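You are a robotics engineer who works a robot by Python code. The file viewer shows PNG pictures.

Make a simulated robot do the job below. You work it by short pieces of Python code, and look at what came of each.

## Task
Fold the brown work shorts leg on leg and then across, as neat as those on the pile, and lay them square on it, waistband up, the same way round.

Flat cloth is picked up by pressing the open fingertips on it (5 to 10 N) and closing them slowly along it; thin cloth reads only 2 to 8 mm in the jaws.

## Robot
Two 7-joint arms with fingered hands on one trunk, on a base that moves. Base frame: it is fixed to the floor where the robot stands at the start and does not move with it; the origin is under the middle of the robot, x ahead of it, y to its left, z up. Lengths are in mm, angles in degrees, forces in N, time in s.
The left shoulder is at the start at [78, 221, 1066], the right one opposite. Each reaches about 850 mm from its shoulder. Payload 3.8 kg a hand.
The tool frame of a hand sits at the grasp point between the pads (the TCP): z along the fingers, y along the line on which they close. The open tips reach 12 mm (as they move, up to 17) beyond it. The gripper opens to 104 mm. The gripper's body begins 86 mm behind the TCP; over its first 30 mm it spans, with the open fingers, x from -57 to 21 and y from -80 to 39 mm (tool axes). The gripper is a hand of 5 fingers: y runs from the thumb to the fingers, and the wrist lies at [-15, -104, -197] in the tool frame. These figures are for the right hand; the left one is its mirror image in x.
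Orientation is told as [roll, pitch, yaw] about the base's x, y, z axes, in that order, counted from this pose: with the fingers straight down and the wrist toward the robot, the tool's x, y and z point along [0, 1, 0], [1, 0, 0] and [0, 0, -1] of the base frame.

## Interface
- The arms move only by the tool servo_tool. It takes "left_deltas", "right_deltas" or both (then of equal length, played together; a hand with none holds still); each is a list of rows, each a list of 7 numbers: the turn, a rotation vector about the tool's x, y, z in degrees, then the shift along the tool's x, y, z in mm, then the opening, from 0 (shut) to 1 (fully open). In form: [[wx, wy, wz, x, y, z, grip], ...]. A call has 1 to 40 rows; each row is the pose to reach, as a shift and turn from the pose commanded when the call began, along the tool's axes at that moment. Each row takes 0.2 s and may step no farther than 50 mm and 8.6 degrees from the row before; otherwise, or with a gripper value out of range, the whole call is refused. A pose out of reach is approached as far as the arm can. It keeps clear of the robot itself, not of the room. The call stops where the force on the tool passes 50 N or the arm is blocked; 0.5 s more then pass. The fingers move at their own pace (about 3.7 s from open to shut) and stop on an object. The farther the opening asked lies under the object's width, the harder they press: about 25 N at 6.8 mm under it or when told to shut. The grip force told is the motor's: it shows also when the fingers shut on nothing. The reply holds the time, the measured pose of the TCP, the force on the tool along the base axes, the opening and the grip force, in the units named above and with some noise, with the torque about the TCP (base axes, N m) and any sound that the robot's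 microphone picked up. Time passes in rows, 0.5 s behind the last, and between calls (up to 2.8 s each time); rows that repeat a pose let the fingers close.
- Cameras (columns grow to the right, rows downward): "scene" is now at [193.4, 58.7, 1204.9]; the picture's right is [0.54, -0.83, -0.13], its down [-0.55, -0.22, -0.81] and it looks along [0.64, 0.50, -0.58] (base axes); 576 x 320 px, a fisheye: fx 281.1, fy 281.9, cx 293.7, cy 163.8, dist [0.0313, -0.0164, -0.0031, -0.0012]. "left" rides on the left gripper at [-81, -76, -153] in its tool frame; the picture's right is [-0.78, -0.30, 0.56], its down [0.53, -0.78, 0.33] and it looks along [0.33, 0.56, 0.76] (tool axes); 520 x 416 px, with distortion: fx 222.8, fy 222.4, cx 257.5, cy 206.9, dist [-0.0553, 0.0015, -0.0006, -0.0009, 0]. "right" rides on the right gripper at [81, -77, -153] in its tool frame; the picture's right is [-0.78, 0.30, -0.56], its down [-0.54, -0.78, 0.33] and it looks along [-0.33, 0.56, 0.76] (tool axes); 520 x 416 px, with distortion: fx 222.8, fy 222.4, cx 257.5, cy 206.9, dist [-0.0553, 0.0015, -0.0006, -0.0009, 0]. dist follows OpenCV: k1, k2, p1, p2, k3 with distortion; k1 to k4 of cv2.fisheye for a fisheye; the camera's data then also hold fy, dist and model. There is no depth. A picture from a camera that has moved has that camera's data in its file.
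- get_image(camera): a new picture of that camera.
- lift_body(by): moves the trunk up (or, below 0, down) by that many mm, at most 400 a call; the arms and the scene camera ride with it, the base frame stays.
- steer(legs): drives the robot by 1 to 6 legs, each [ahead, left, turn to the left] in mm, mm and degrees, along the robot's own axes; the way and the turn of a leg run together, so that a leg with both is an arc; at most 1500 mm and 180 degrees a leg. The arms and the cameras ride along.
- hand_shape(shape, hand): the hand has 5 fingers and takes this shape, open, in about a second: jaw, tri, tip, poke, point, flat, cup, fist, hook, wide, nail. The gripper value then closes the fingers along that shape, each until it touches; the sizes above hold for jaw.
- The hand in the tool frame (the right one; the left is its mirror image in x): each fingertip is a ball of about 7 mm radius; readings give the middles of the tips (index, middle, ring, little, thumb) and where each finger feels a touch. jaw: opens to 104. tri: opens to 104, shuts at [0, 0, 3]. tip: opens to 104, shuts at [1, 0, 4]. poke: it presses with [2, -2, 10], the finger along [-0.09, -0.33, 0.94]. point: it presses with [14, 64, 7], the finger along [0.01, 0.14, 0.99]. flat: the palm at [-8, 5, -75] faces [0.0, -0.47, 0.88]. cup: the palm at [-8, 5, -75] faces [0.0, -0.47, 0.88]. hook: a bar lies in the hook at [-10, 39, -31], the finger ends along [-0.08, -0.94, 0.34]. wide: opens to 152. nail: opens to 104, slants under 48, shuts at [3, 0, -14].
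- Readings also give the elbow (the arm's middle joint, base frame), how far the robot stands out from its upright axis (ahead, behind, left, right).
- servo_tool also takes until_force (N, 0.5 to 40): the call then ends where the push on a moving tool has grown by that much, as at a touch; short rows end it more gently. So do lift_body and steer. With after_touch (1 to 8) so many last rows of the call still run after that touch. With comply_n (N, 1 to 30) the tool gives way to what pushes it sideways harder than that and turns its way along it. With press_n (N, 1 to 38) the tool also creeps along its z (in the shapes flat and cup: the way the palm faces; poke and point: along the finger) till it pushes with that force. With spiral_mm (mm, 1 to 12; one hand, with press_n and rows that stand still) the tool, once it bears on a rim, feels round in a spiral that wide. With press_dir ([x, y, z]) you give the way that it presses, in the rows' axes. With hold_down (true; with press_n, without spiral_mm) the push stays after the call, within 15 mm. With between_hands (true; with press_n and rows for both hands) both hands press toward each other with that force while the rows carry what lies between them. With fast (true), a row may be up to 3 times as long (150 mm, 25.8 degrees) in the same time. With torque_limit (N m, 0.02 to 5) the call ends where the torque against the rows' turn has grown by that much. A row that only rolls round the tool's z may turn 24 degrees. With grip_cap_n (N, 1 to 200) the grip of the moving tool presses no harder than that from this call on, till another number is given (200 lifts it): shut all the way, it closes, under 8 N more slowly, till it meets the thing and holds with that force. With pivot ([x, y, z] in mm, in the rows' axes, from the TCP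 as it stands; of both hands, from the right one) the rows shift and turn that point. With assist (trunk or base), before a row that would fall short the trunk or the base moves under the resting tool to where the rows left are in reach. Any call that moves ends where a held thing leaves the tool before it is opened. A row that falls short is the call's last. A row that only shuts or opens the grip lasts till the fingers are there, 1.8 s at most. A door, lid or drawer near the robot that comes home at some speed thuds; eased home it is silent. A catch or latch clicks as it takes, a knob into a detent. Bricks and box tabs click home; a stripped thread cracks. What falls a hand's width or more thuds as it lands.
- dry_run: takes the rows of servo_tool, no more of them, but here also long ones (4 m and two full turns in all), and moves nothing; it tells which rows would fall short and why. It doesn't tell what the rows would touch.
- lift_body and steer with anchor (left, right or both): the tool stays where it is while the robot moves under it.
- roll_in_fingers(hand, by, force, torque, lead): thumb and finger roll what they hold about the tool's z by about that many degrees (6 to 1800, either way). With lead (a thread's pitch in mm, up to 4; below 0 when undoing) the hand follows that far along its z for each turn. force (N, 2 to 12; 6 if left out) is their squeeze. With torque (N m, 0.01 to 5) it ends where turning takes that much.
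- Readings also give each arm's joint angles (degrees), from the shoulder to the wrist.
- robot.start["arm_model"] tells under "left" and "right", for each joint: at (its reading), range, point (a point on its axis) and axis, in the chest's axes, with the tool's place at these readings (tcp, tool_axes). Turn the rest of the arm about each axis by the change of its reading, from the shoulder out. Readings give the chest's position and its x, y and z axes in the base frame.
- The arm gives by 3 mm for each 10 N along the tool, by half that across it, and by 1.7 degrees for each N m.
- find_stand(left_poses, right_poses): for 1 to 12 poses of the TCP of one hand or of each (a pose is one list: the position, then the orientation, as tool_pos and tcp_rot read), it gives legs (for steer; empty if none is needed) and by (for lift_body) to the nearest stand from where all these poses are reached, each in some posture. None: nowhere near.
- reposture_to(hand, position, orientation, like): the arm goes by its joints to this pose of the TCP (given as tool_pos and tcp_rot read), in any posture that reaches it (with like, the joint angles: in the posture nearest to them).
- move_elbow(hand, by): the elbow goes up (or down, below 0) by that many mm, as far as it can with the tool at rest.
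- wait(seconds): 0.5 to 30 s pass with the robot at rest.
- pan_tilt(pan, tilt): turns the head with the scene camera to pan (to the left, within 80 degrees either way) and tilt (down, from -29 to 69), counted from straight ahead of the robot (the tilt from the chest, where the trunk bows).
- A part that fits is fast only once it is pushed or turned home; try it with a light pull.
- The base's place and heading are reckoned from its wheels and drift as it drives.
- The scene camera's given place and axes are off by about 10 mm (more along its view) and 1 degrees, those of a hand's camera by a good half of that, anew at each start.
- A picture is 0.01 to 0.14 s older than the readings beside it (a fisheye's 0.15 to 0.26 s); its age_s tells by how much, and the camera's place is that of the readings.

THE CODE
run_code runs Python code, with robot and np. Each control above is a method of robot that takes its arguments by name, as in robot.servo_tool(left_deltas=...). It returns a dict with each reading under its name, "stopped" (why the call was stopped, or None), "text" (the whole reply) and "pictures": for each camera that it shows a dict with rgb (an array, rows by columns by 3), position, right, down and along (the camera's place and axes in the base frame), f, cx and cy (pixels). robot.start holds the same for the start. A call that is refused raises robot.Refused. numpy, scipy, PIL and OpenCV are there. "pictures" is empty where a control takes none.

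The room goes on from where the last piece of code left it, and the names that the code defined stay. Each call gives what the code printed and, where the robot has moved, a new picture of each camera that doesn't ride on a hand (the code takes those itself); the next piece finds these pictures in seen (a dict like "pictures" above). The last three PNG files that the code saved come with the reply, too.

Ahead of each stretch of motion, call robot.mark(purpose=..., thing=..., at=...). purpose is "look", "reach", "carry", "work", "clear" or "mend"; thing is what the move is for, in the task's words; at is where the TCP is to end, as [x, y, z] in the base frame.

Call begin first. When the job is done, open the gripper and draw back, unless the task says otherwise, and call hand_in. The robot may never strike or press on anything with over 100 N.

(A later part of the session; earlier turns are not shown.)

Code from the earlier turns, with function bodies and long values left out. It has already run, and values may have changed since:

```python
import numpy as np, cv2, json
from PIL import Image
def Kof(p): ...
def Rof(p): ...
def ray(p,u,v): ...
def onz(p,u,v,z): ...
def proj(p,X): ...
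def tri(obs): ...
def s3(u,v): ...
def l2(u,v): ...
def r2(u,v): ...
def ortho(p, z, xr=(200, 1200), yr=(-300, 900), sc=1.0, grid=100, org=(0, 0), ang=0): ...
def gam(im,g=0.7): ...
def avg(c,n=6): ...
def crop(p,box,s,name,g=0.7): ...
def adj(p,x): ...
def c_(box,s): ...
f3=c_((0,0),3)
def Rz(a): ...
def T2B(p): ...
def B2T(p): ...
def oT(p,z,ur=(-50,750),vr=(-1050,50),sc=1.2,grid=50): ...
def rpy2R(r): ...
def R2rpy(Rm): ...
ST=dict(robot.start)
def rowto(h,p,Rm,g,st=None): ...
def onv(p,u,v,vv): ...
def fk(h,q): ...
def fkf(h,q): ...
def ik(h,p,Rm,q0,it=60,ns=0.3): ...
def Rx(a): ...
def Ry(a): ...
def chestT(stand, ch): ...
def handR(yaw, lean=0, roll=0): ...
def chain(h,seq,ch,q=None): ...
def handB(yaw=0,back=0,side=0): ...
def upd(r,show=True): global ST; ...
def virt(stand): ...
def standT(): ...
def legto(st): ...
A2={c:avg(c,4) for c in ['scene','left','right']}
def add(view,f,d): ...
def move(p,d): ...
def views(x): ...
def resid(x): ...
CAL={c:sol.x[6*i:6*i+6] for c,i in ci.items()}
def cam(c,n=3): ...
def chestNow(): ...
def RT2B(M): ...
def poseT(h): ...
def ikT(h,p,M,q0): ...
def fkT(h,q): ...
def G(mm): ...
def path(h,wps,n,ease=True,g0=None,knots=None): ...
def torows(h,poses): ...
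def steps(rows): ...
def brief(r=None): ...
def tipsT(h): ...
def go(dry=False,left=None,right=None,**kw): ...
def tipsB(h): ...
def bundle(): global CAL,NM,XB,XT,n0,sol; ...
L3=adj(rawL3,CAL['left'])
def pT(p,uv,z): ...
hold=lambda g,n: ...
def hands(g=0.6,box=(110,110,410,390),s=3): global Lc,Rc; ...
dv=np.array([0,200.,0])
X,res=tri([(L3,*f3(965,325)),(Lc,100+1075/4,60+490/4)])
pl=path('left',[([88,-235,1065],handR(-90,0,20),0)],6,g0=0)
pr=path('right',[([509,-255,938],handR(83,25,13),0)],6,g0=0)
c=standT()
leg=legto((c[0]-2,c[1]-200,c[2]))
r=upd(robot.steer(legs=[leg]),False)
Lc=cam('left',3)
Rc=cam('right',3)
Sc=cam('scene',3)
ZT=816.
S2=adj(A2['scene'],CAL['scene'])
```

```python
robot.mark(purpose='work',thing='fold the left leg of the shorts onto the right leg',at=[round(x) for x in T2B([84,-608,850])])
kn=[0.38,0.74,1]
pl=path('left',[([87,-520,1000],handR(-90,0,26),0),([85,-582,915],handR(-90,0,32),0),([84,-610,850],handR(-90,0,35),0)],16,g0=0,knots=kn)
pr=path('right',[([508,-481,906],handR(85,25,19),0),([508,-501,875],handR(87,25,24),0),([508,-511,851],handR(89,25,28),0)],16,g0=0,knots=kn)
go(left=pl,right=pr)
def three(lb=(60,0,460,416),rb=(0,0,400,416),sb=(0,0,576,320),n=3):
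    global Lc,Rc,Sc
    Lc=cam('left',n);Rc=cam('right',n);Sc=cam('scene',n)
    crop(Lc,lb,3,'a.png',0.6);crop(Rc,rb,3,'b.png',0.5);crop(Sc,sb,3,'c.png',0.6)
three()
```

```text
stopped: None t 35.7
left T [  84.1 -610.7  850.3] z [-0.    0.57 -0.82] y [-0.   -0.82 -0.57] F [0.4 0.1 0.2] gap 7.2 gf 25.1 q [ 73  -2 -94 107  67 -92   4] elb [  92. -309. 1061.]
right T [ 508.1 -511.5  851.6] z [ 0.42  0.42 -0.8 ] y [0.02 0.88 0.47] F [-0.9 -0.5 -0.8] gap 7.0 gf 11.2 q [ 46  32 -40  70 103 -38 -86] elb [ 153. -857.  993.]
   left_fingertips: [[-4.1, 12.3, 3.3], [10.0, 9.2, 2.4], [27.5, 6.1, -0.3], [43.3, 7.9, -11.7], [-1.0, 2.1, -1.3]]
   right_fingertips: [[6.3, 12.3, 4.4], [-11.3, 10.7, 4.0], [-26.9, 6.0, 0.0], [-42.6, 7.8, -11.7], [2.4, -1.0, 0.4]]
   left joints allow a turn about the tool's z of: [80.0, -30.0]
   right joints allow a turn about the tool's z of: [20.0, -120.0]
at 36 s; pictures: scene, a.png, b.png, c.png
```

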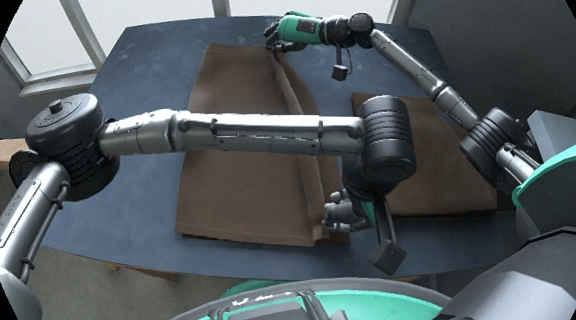

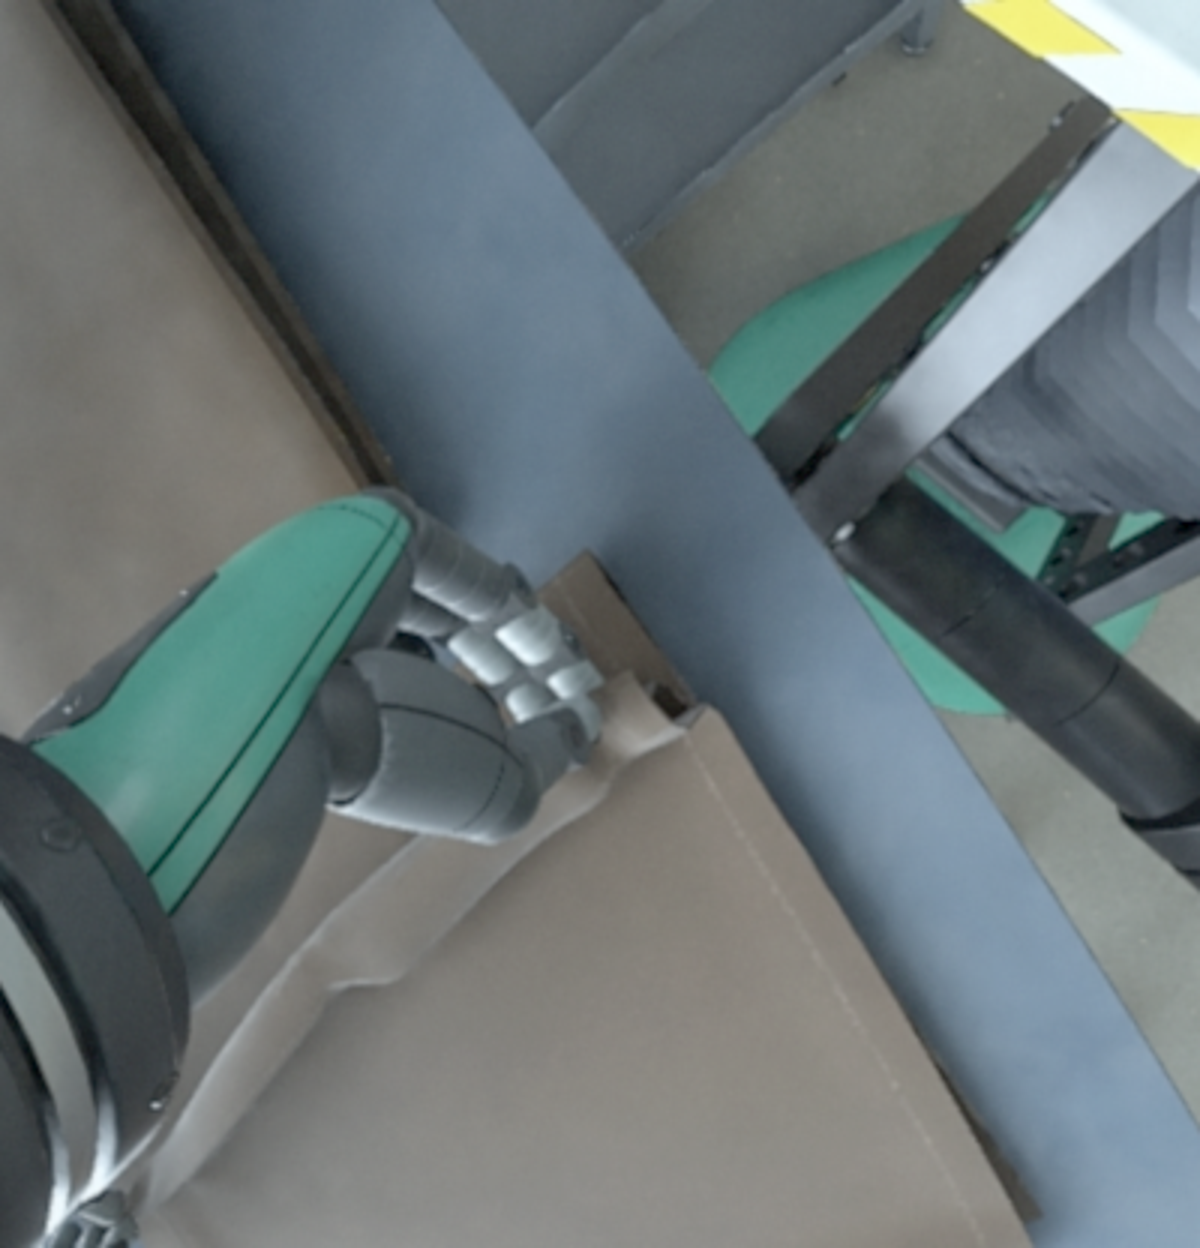

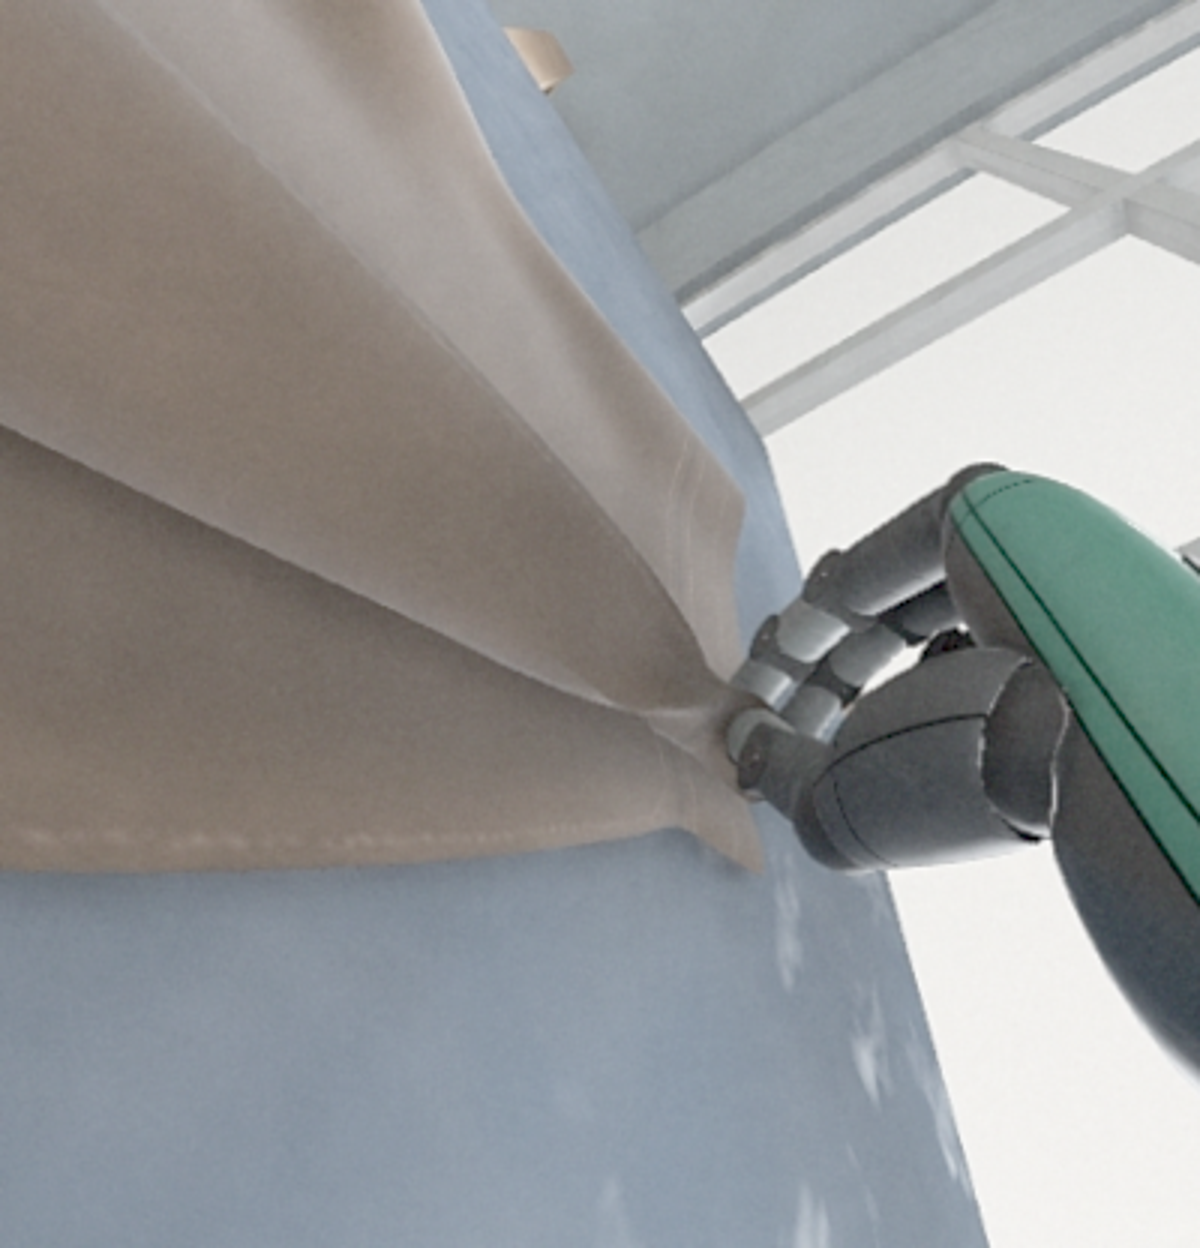

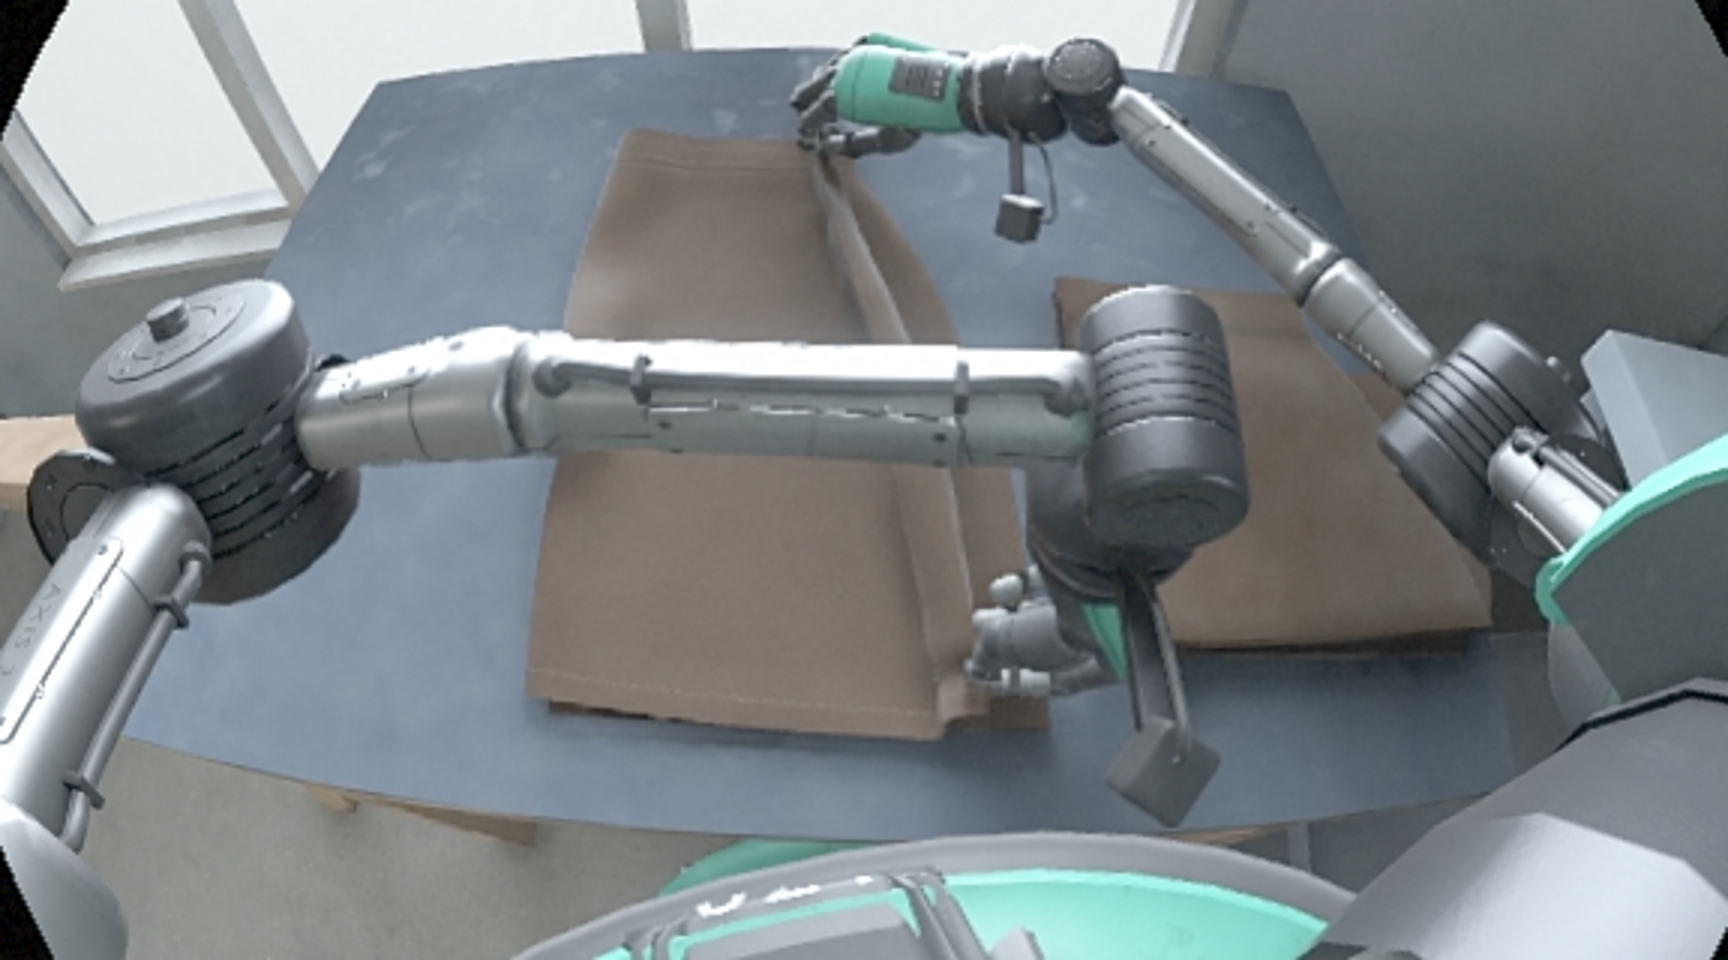

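```python
Image.fromarray(gam(oT(Sc,824,ur=(0,620),vr=(-760,-260),sc=2))).save('a.png')
Image.fromarray(gam(oT(Lc,826,ur=(0,560),vr=(-760,-260),sc=2))).save('b.png')
crop(Sc,(160,150,380,260),7,'c.png',0.6)
```

```text
at 36 s; pictures: a.png, b.png, c.png
```

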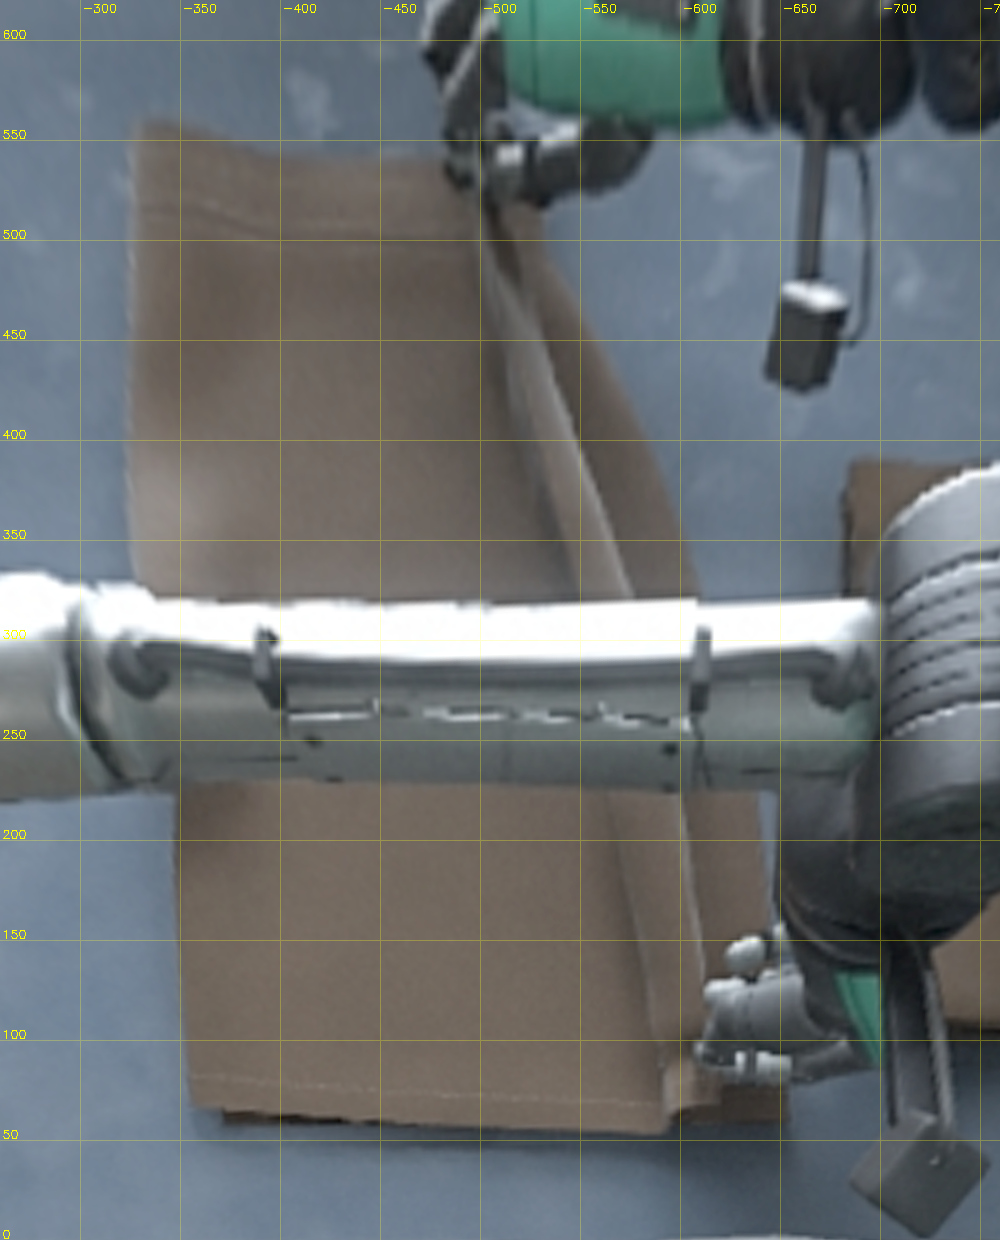

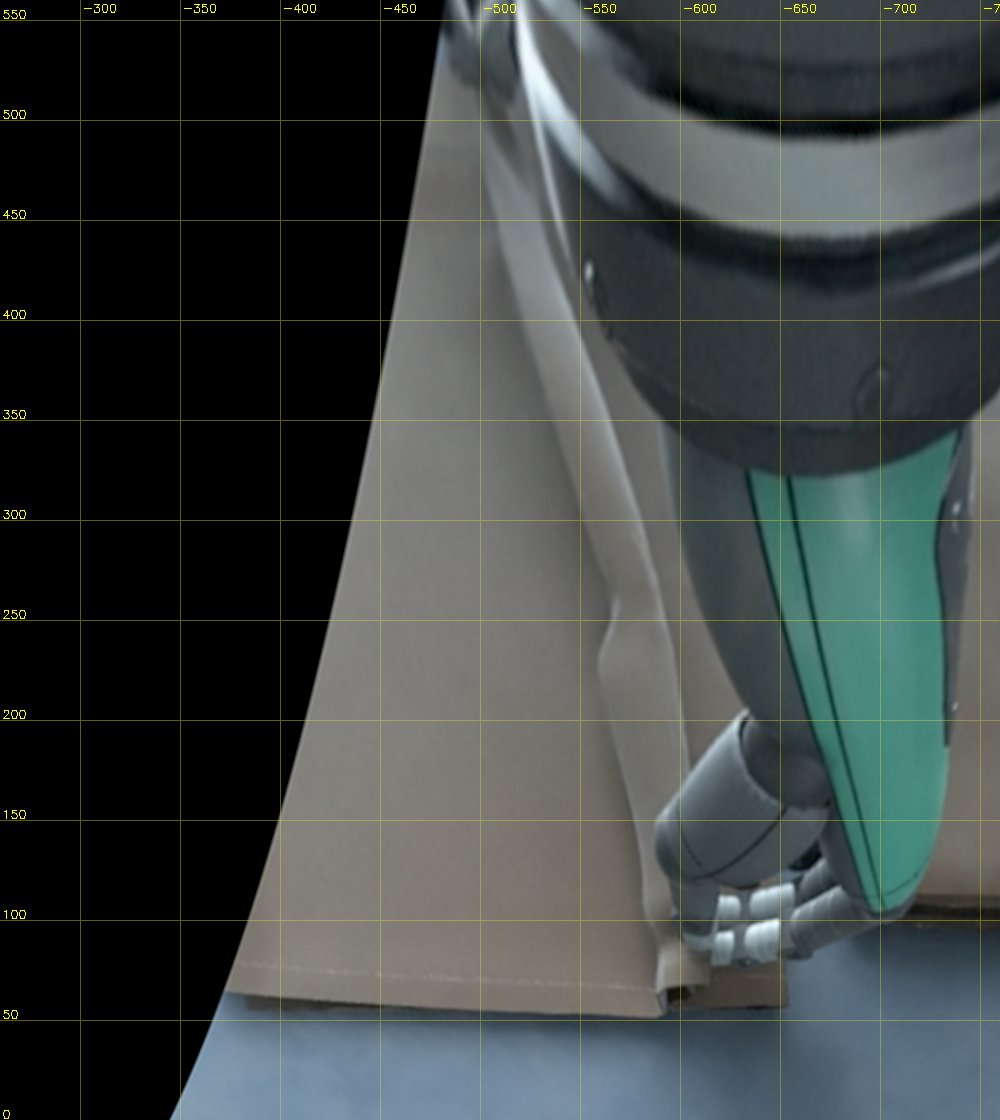

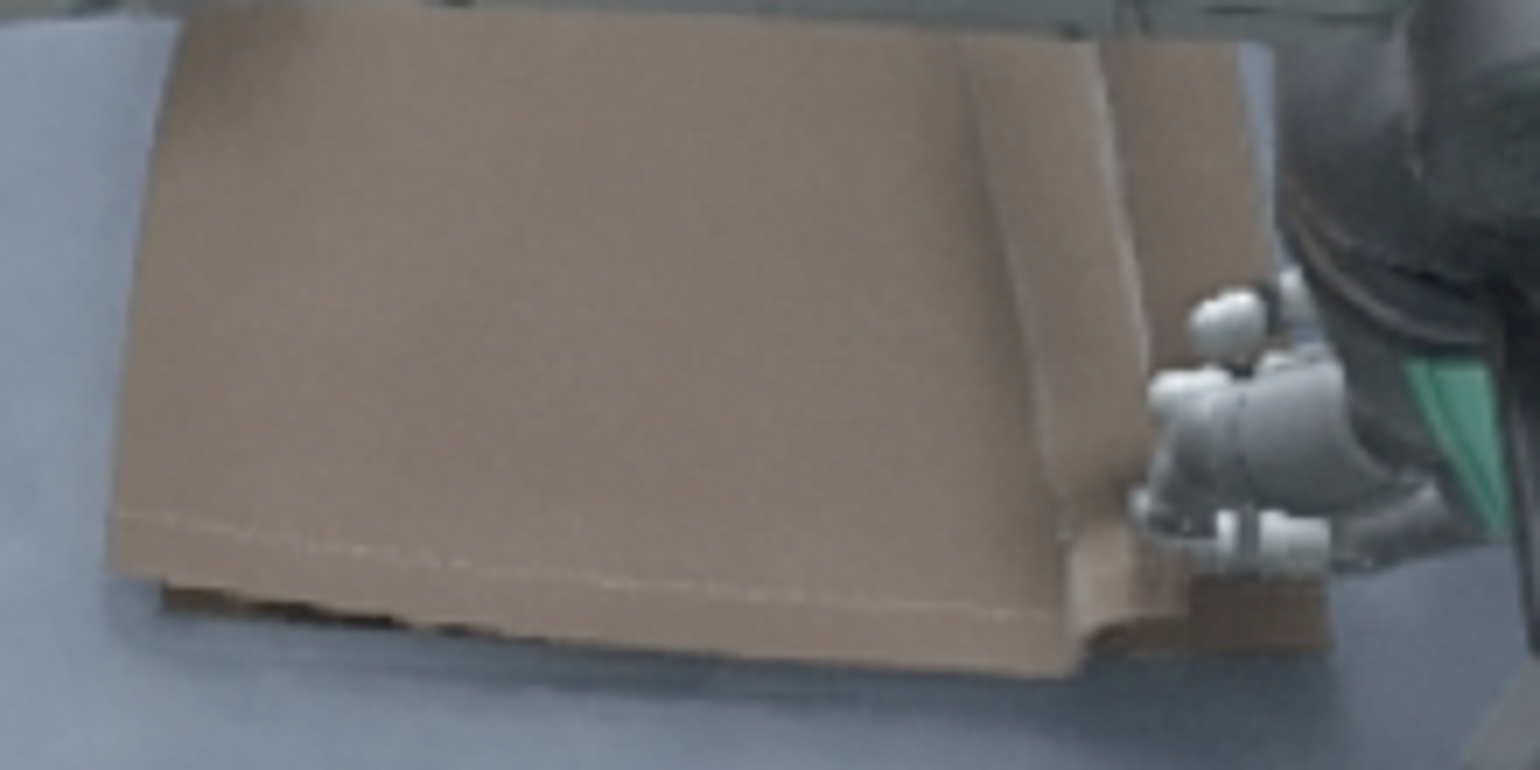

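```python
robot.mark(purpose='clear',thing='brown work shorts',at=[round(x) for x in T2B([84,-635,885])])
kn=[0.55,1]
pl=path('left',[([84,-614,853],handR(-90,0,33),G(30)),([84,-636,888],handR(-90,0,25),G(40))],11,g0=G(6),knots=kn,ease=False)
pr=path('right',[([508,-516,853],handR(89,25,27),G(30)),([506,-545,885],handR(85,25,20),G(40))],11,g0=G(6),knots=kn,ease=False)
go(left=pl,right=pr)
three()
```

```text
stopped: None t 38.5
left T [  84.  -635.8  887.6] z [ 0.    0.42 -0.91] y [ 0.   -0.91 -0.42] F [ 0.2  0.1 -0.1] gap 36.6 gf 0.0 q [ 73   0 -88 112  68 -88   4] elb [  91. -299. 1063.]
right T [ 505.7 -544.8  884.4] z [ 0.42  0.27 -0.86] y [0.09 0.94 0.34] F [-0.5 -0.2 -1. ] gap 38.8 gf 0.0 q [ 52  42 -48  80  91 -38 -64] elb [ 161. -895. 1029.]
   left_fingertips: [[-6.4, 27.4, 3.4], [11.0, 27.4, 3.8], [27.7, 26.6, 0.2], [43.0, 30.2, -12.1], [-0.2, -27.4, 2.7]]
   right_fingertips: [[6.0, 27.9, 4.5], [-11.4, 27.4, 4.1], [-26.7, 28.2, -0.3], [-42.6, 29.6, -11.3], [-2.0, -27.0, 3.5]]
   left joints allow a turn about the tool's z of: [90.0, -30.0]
   right joints allow a turn about the tool's z of: [20.0, -130.0]
at 39 s; pictures: scene, a.png, b.png, c.png
```

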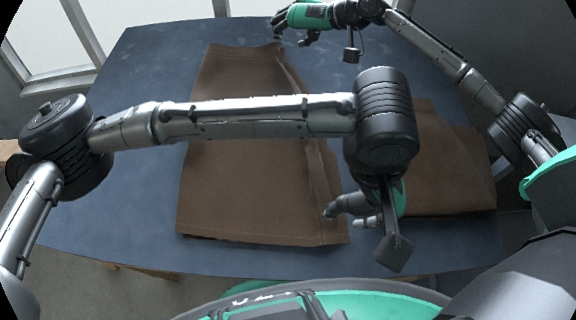

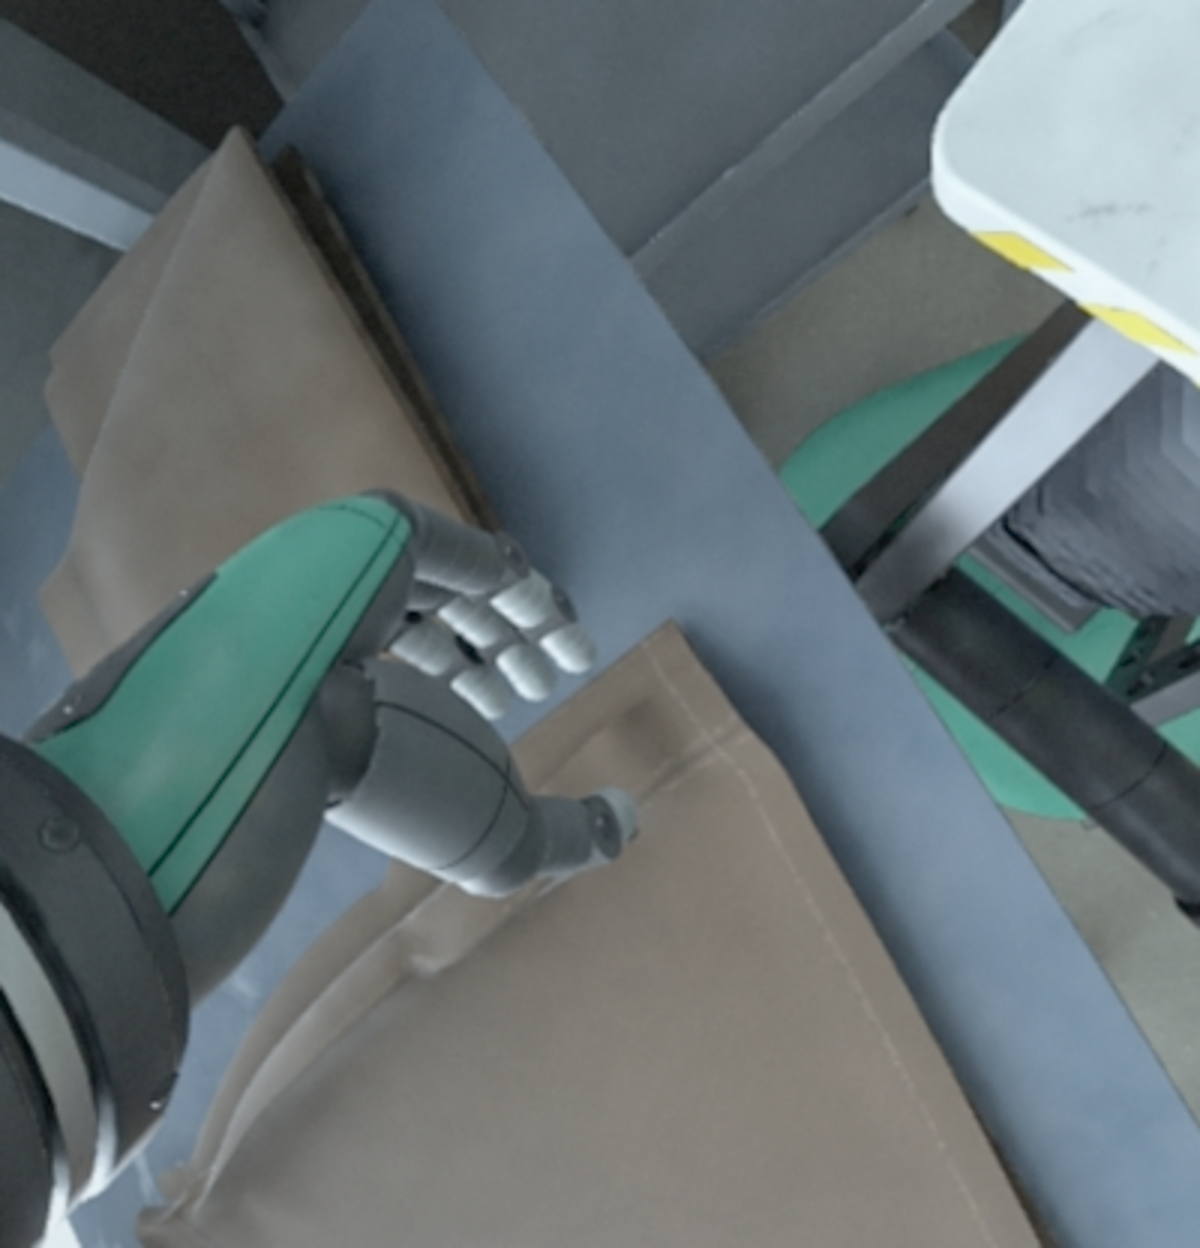

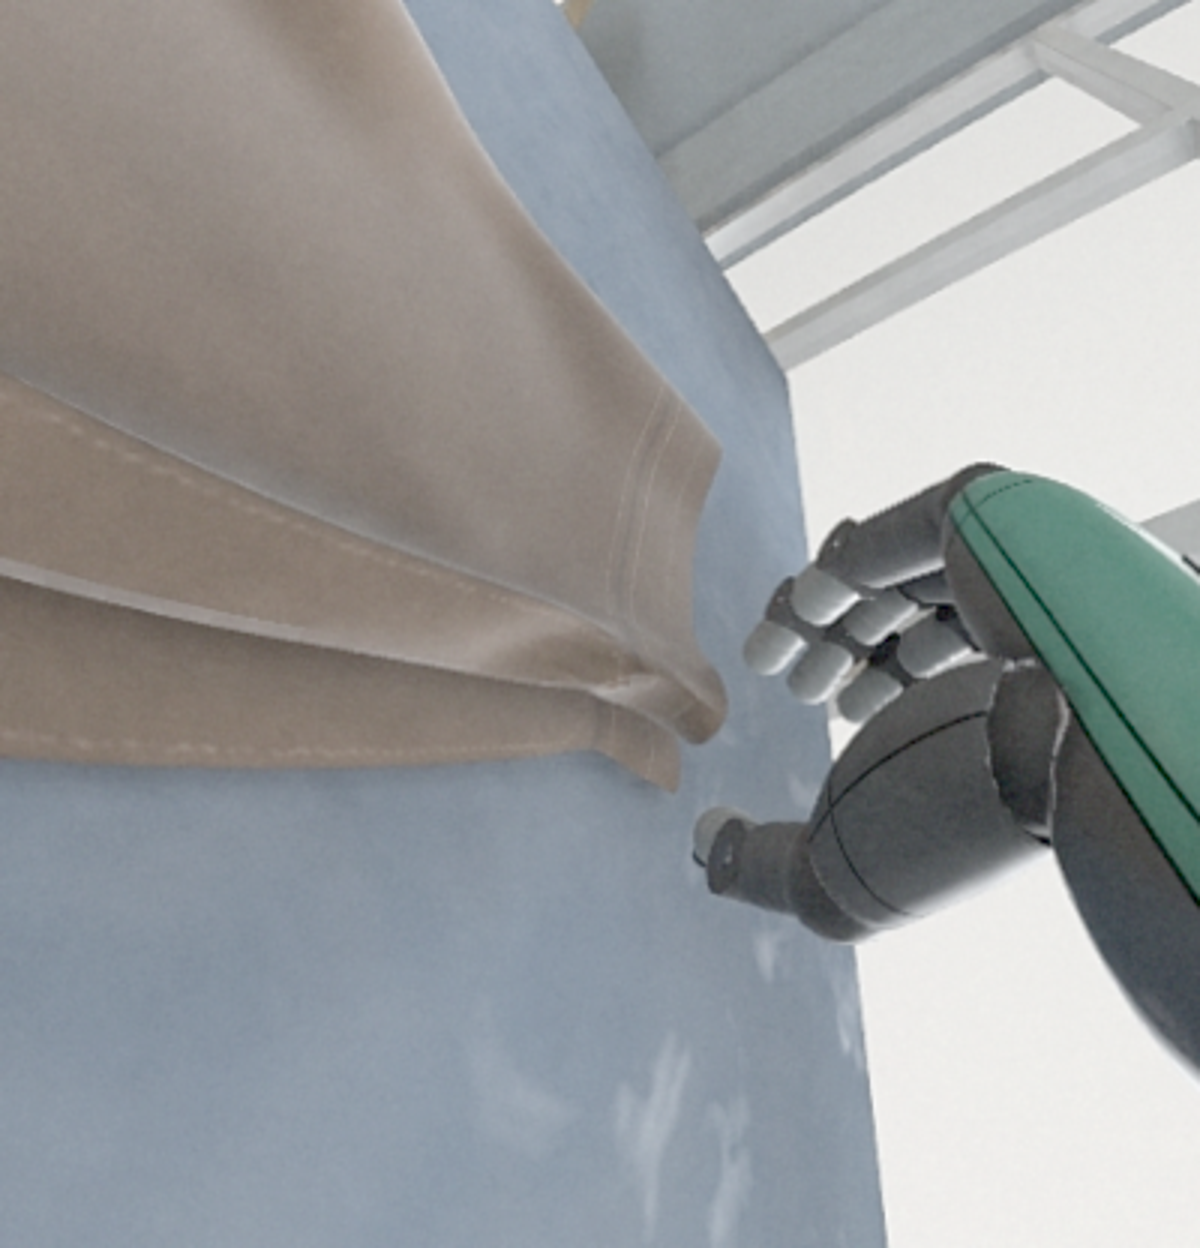

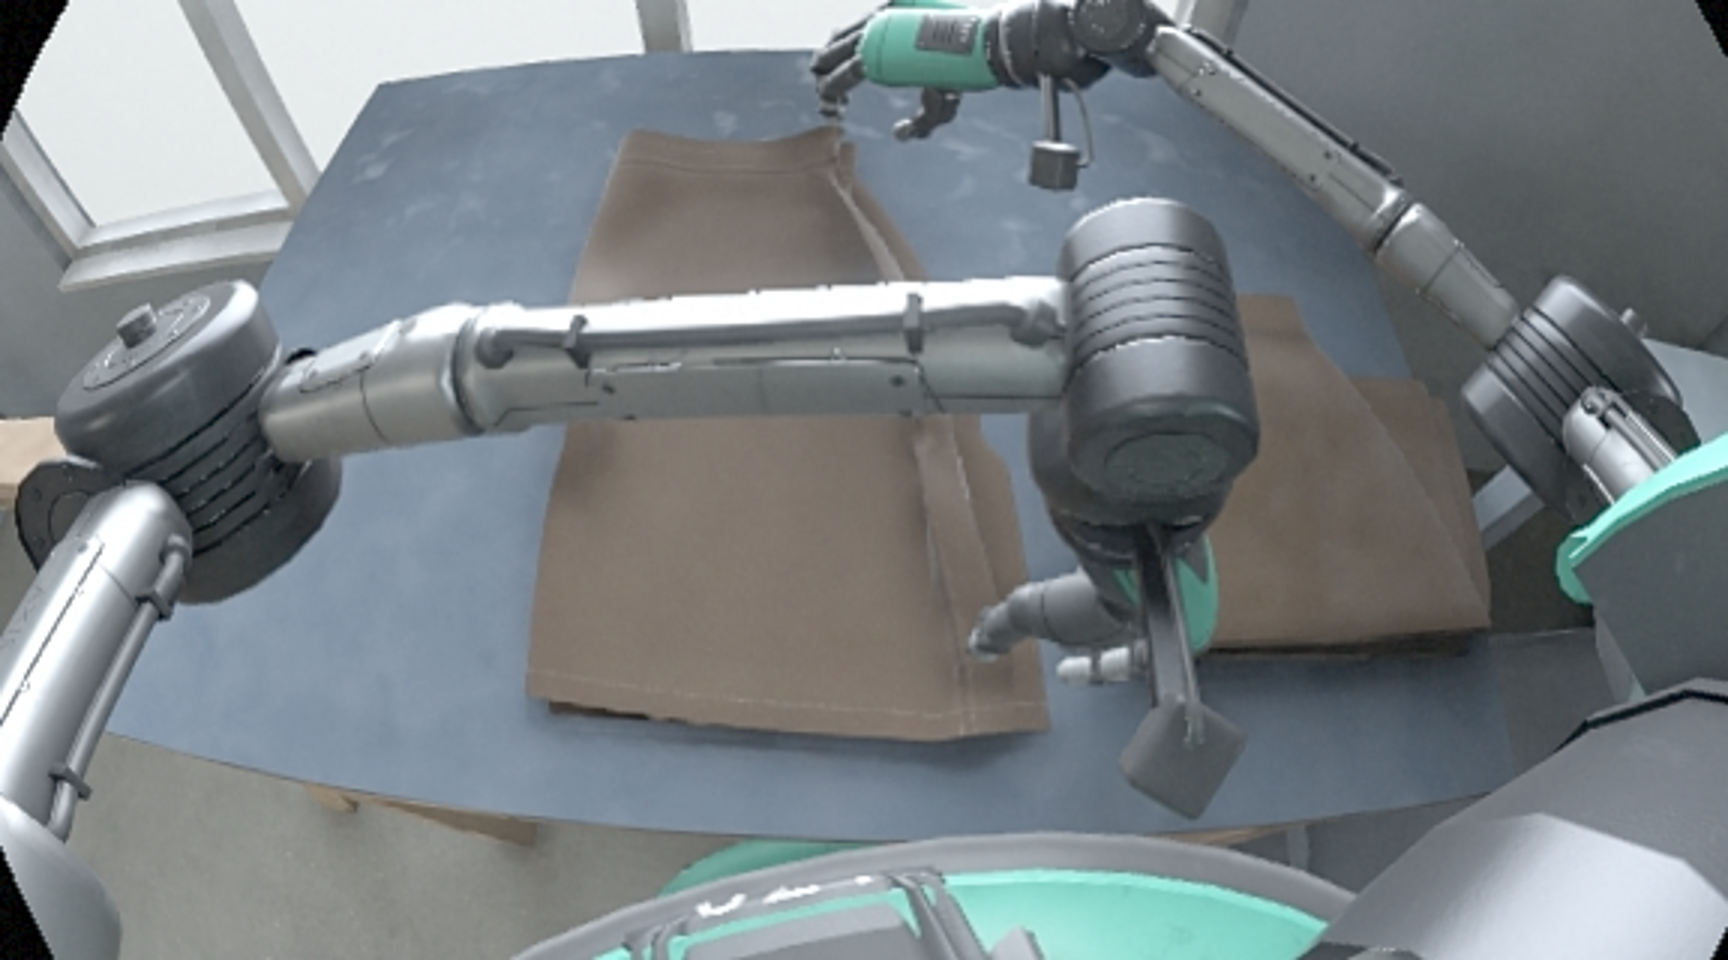

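```python
Image.fromarray(gam(oT(Sc,828,ur=(0,620),vr=(-760,-260),sc=2))).save('a.png')
Image.fromarray(gam(oT(Lc,832,ur=(0,560),vr=(-760,-260),sc=2))).save('b.png')
crop(Rc,(0,110,280,300),6,'c.png',0.5)
```

```text
at 39 s; pictures: a.png, b.png, c.png
```

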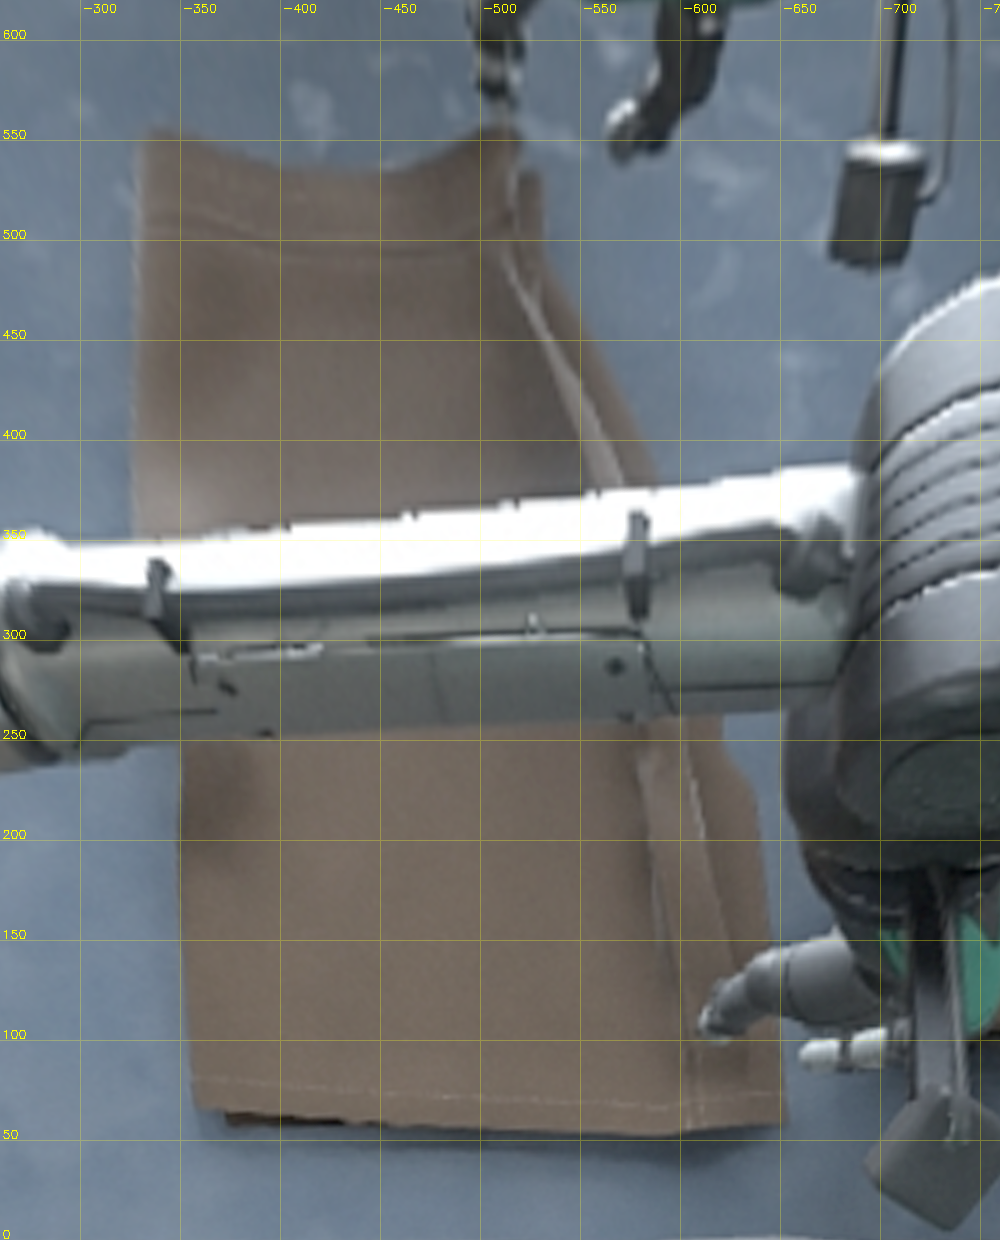

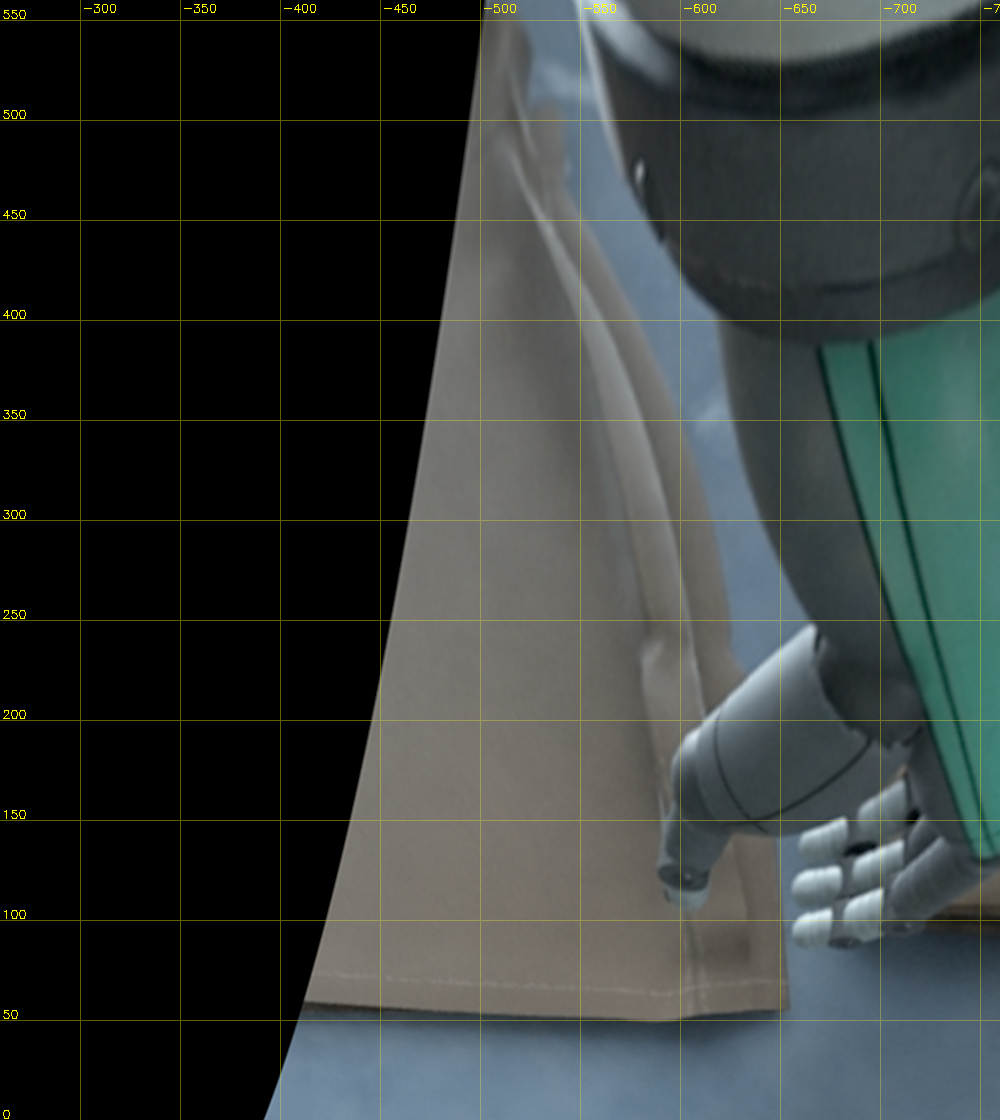

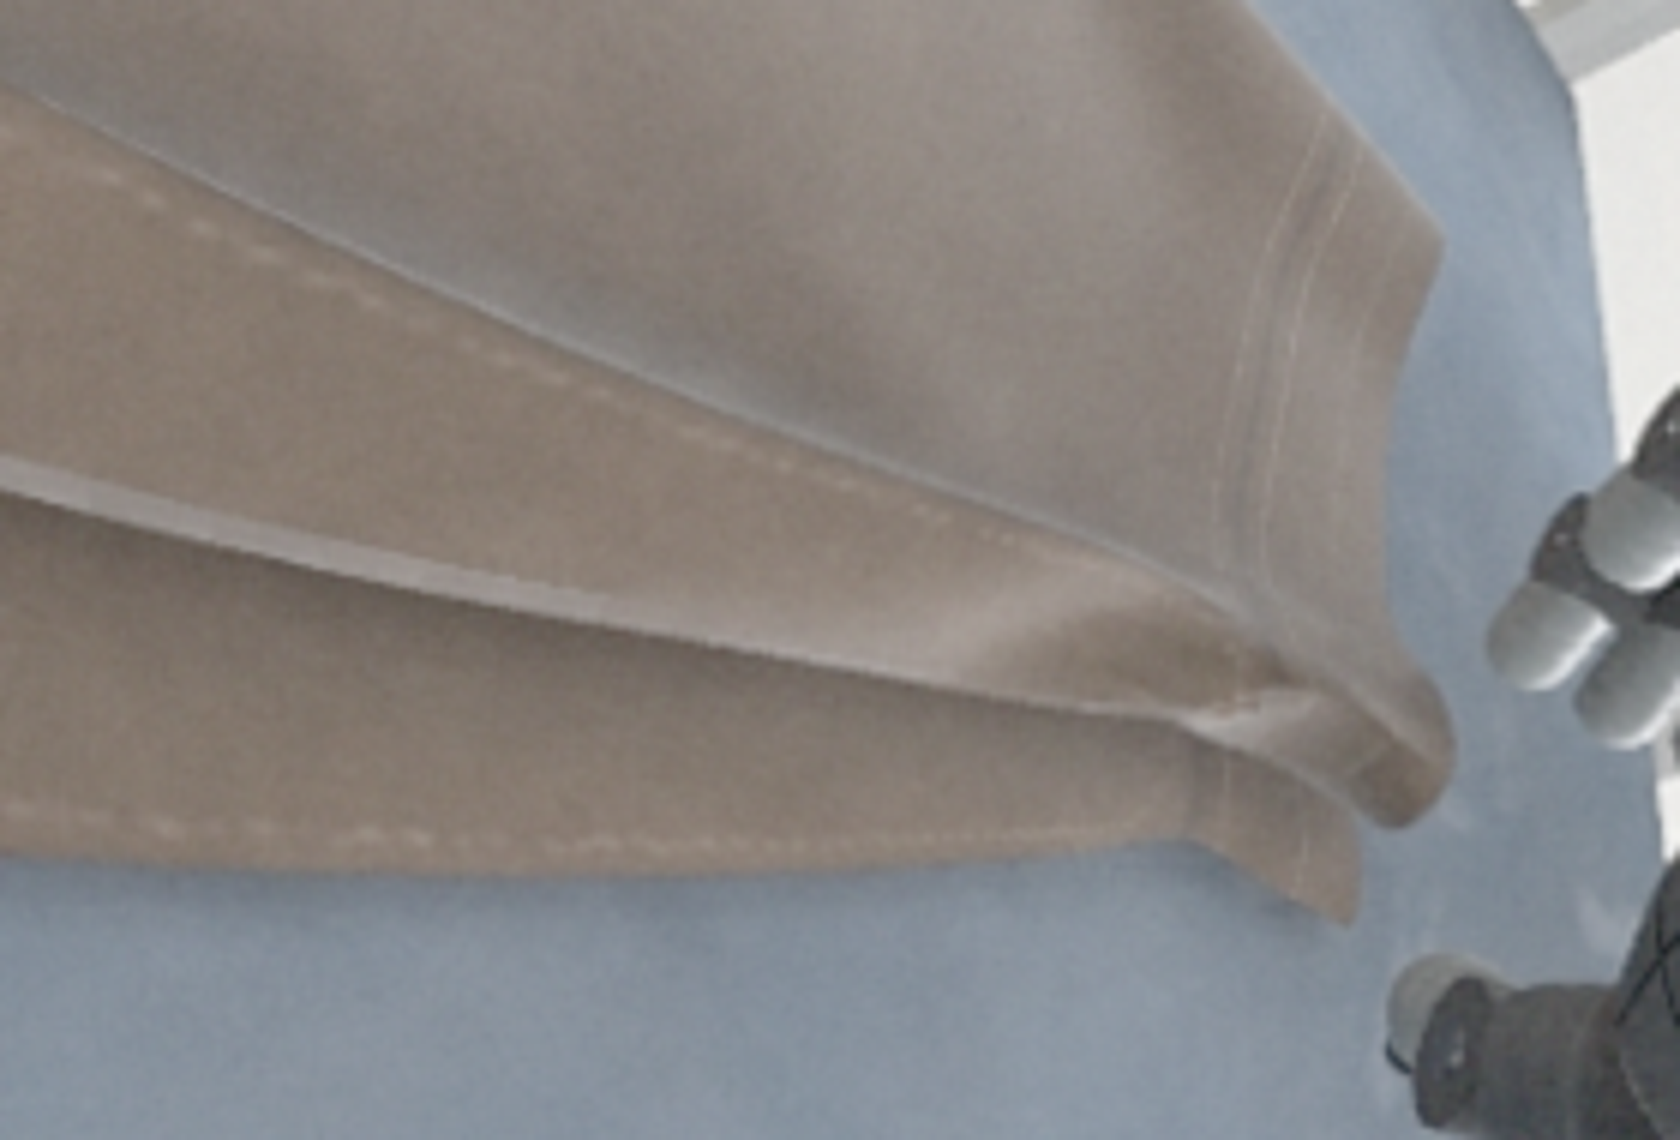

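```python
def tcp_for(tip_tool,M,target): return np.array(target,float)-M@np.array(tip_tool,float)
MLs=handR(-90,0,10); MRs=handR(70,12,18)
fL=[2.5,27.4,4.0]; tR=[-1,-27,3.2]
pLs=tcp_for(fL,MLs,[100,-588,840]); pRs=tcp_for(tR,MRs,[375,-528,858])
print(pLs,pRs)
robot.mark(purpose='work',thing='smooth the rolled side edge of the shorts',at=[round(x) for x in T2B(pLs+[0,-48,-10])])
pl=path('left',[(pLs+[-4,-12,24],handR(-90,0,16),G(40)),(pLs,MLs,G(40))],9,g0=G(40))
pr=path('right',[([440,-505,900],handR(76,18,18),G(40)),(pRs,MRs,G(40))],9,g0=G(40))
go(left=pl,right=pr)
r=upd(robot.servo_tool(left_deltas=hold(G(40),5),press_n=2.5),False);brief(r);print(tipsT('left').round(1))
```

```text
[  97.5        -561.71086028  848.69719108] [ 382.69019193 -504.23848886  868.7931245 ]
stopped: None t 40.7
left T [  97.9 -561.4  848.5] z [ 0.    0.17 -0.98] y [-0.   -0.98 -0.17] F [0.  0.  0.3] gap 36.7 gf 0.0 q [ 64  27 -85 124  66 -71 -12] elb [  21. -177. 1034.]
right T [ 382.1 -504.9  870.1] z [ 0.19  0.23 -0.95] y [0.34 0.9  0.29] F [-0.7 -0.3 -0.5] gap 38.8 gf 0.3 q [ 47  48 -54 105  63 -39 -11] elb [ 141. -925. 1026.]
   left_fingertips: [[-6.4, 27.4, 3.4], [11.0, 27.4, 3.8], [27.7, 26.6, 0.2], [43.0, 30.2, -12.1], [-0.2, -27.4, 2.7]]
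   right_fingertips: [[6.0, 27.9, 4.5], [-11.4, 27.4, 4.1], [-26.7, 28.2, -0.3], [-42.6, 29.6, -11.3], [-2.0, -27.0, 3.5]]
   left joints allow a turn about the tool's z of: [180.0, -70.0]
   right joints allow a turn about the tool's z of: [130.0, -170.0]
stopped: None t 42.0
left T [  97.7 -561.7  844.3] z [ 0.    0.18 -0.98] y [-0.   -0.98 -0.18] F [0.2 0.1 0.1] gap 36.7 gf 0.0 q [ 64  27 -85 124  66 -70 -13] elb [  21. -178. 1033.]
right T [ 382.5 -504.9  869.8] z [ 0.19  0.23 -0.95] y [0.34 0.9  0.29] F [-0.5 -0.1 -0.5] gap 38.8 gf 0.0 q [ 47  48 -54 105  63 -39 -12] elb [ 141. -925. 1026.]
   left_mean force: [0.07, 0.05, 0.0]
   left_fingertips: [[-6.4, 27.4, 3.4], [11.0, 27.4, 3.8], [27.7, 26.6, 0.2], [43.0, 30.2, -12.1], [-0.2, -27.4, 2.7]]
   right_mean force: [-0.43, -0.43, -0.49]
   right_fingertips: [[6.0, 27.9, 4.5], [-11.4, 27.4, 4.1], [-26.7, 28.2, -0.3], [-42.6, 29.6, -11.3], [-2.0, -27.0, 3.5]]
   left joints allow a turn about the tool's z of: [180.0, -70.0]
[[  91.2 -588.   836.1]
 [ 108.6 -588.   835.8]
 [ 125.3 -588.   839.5]
 [ 140.5 -593.7  851.1]
 [  97.6 -534.2  846.4]]
at 42 s; pictures: scene
```

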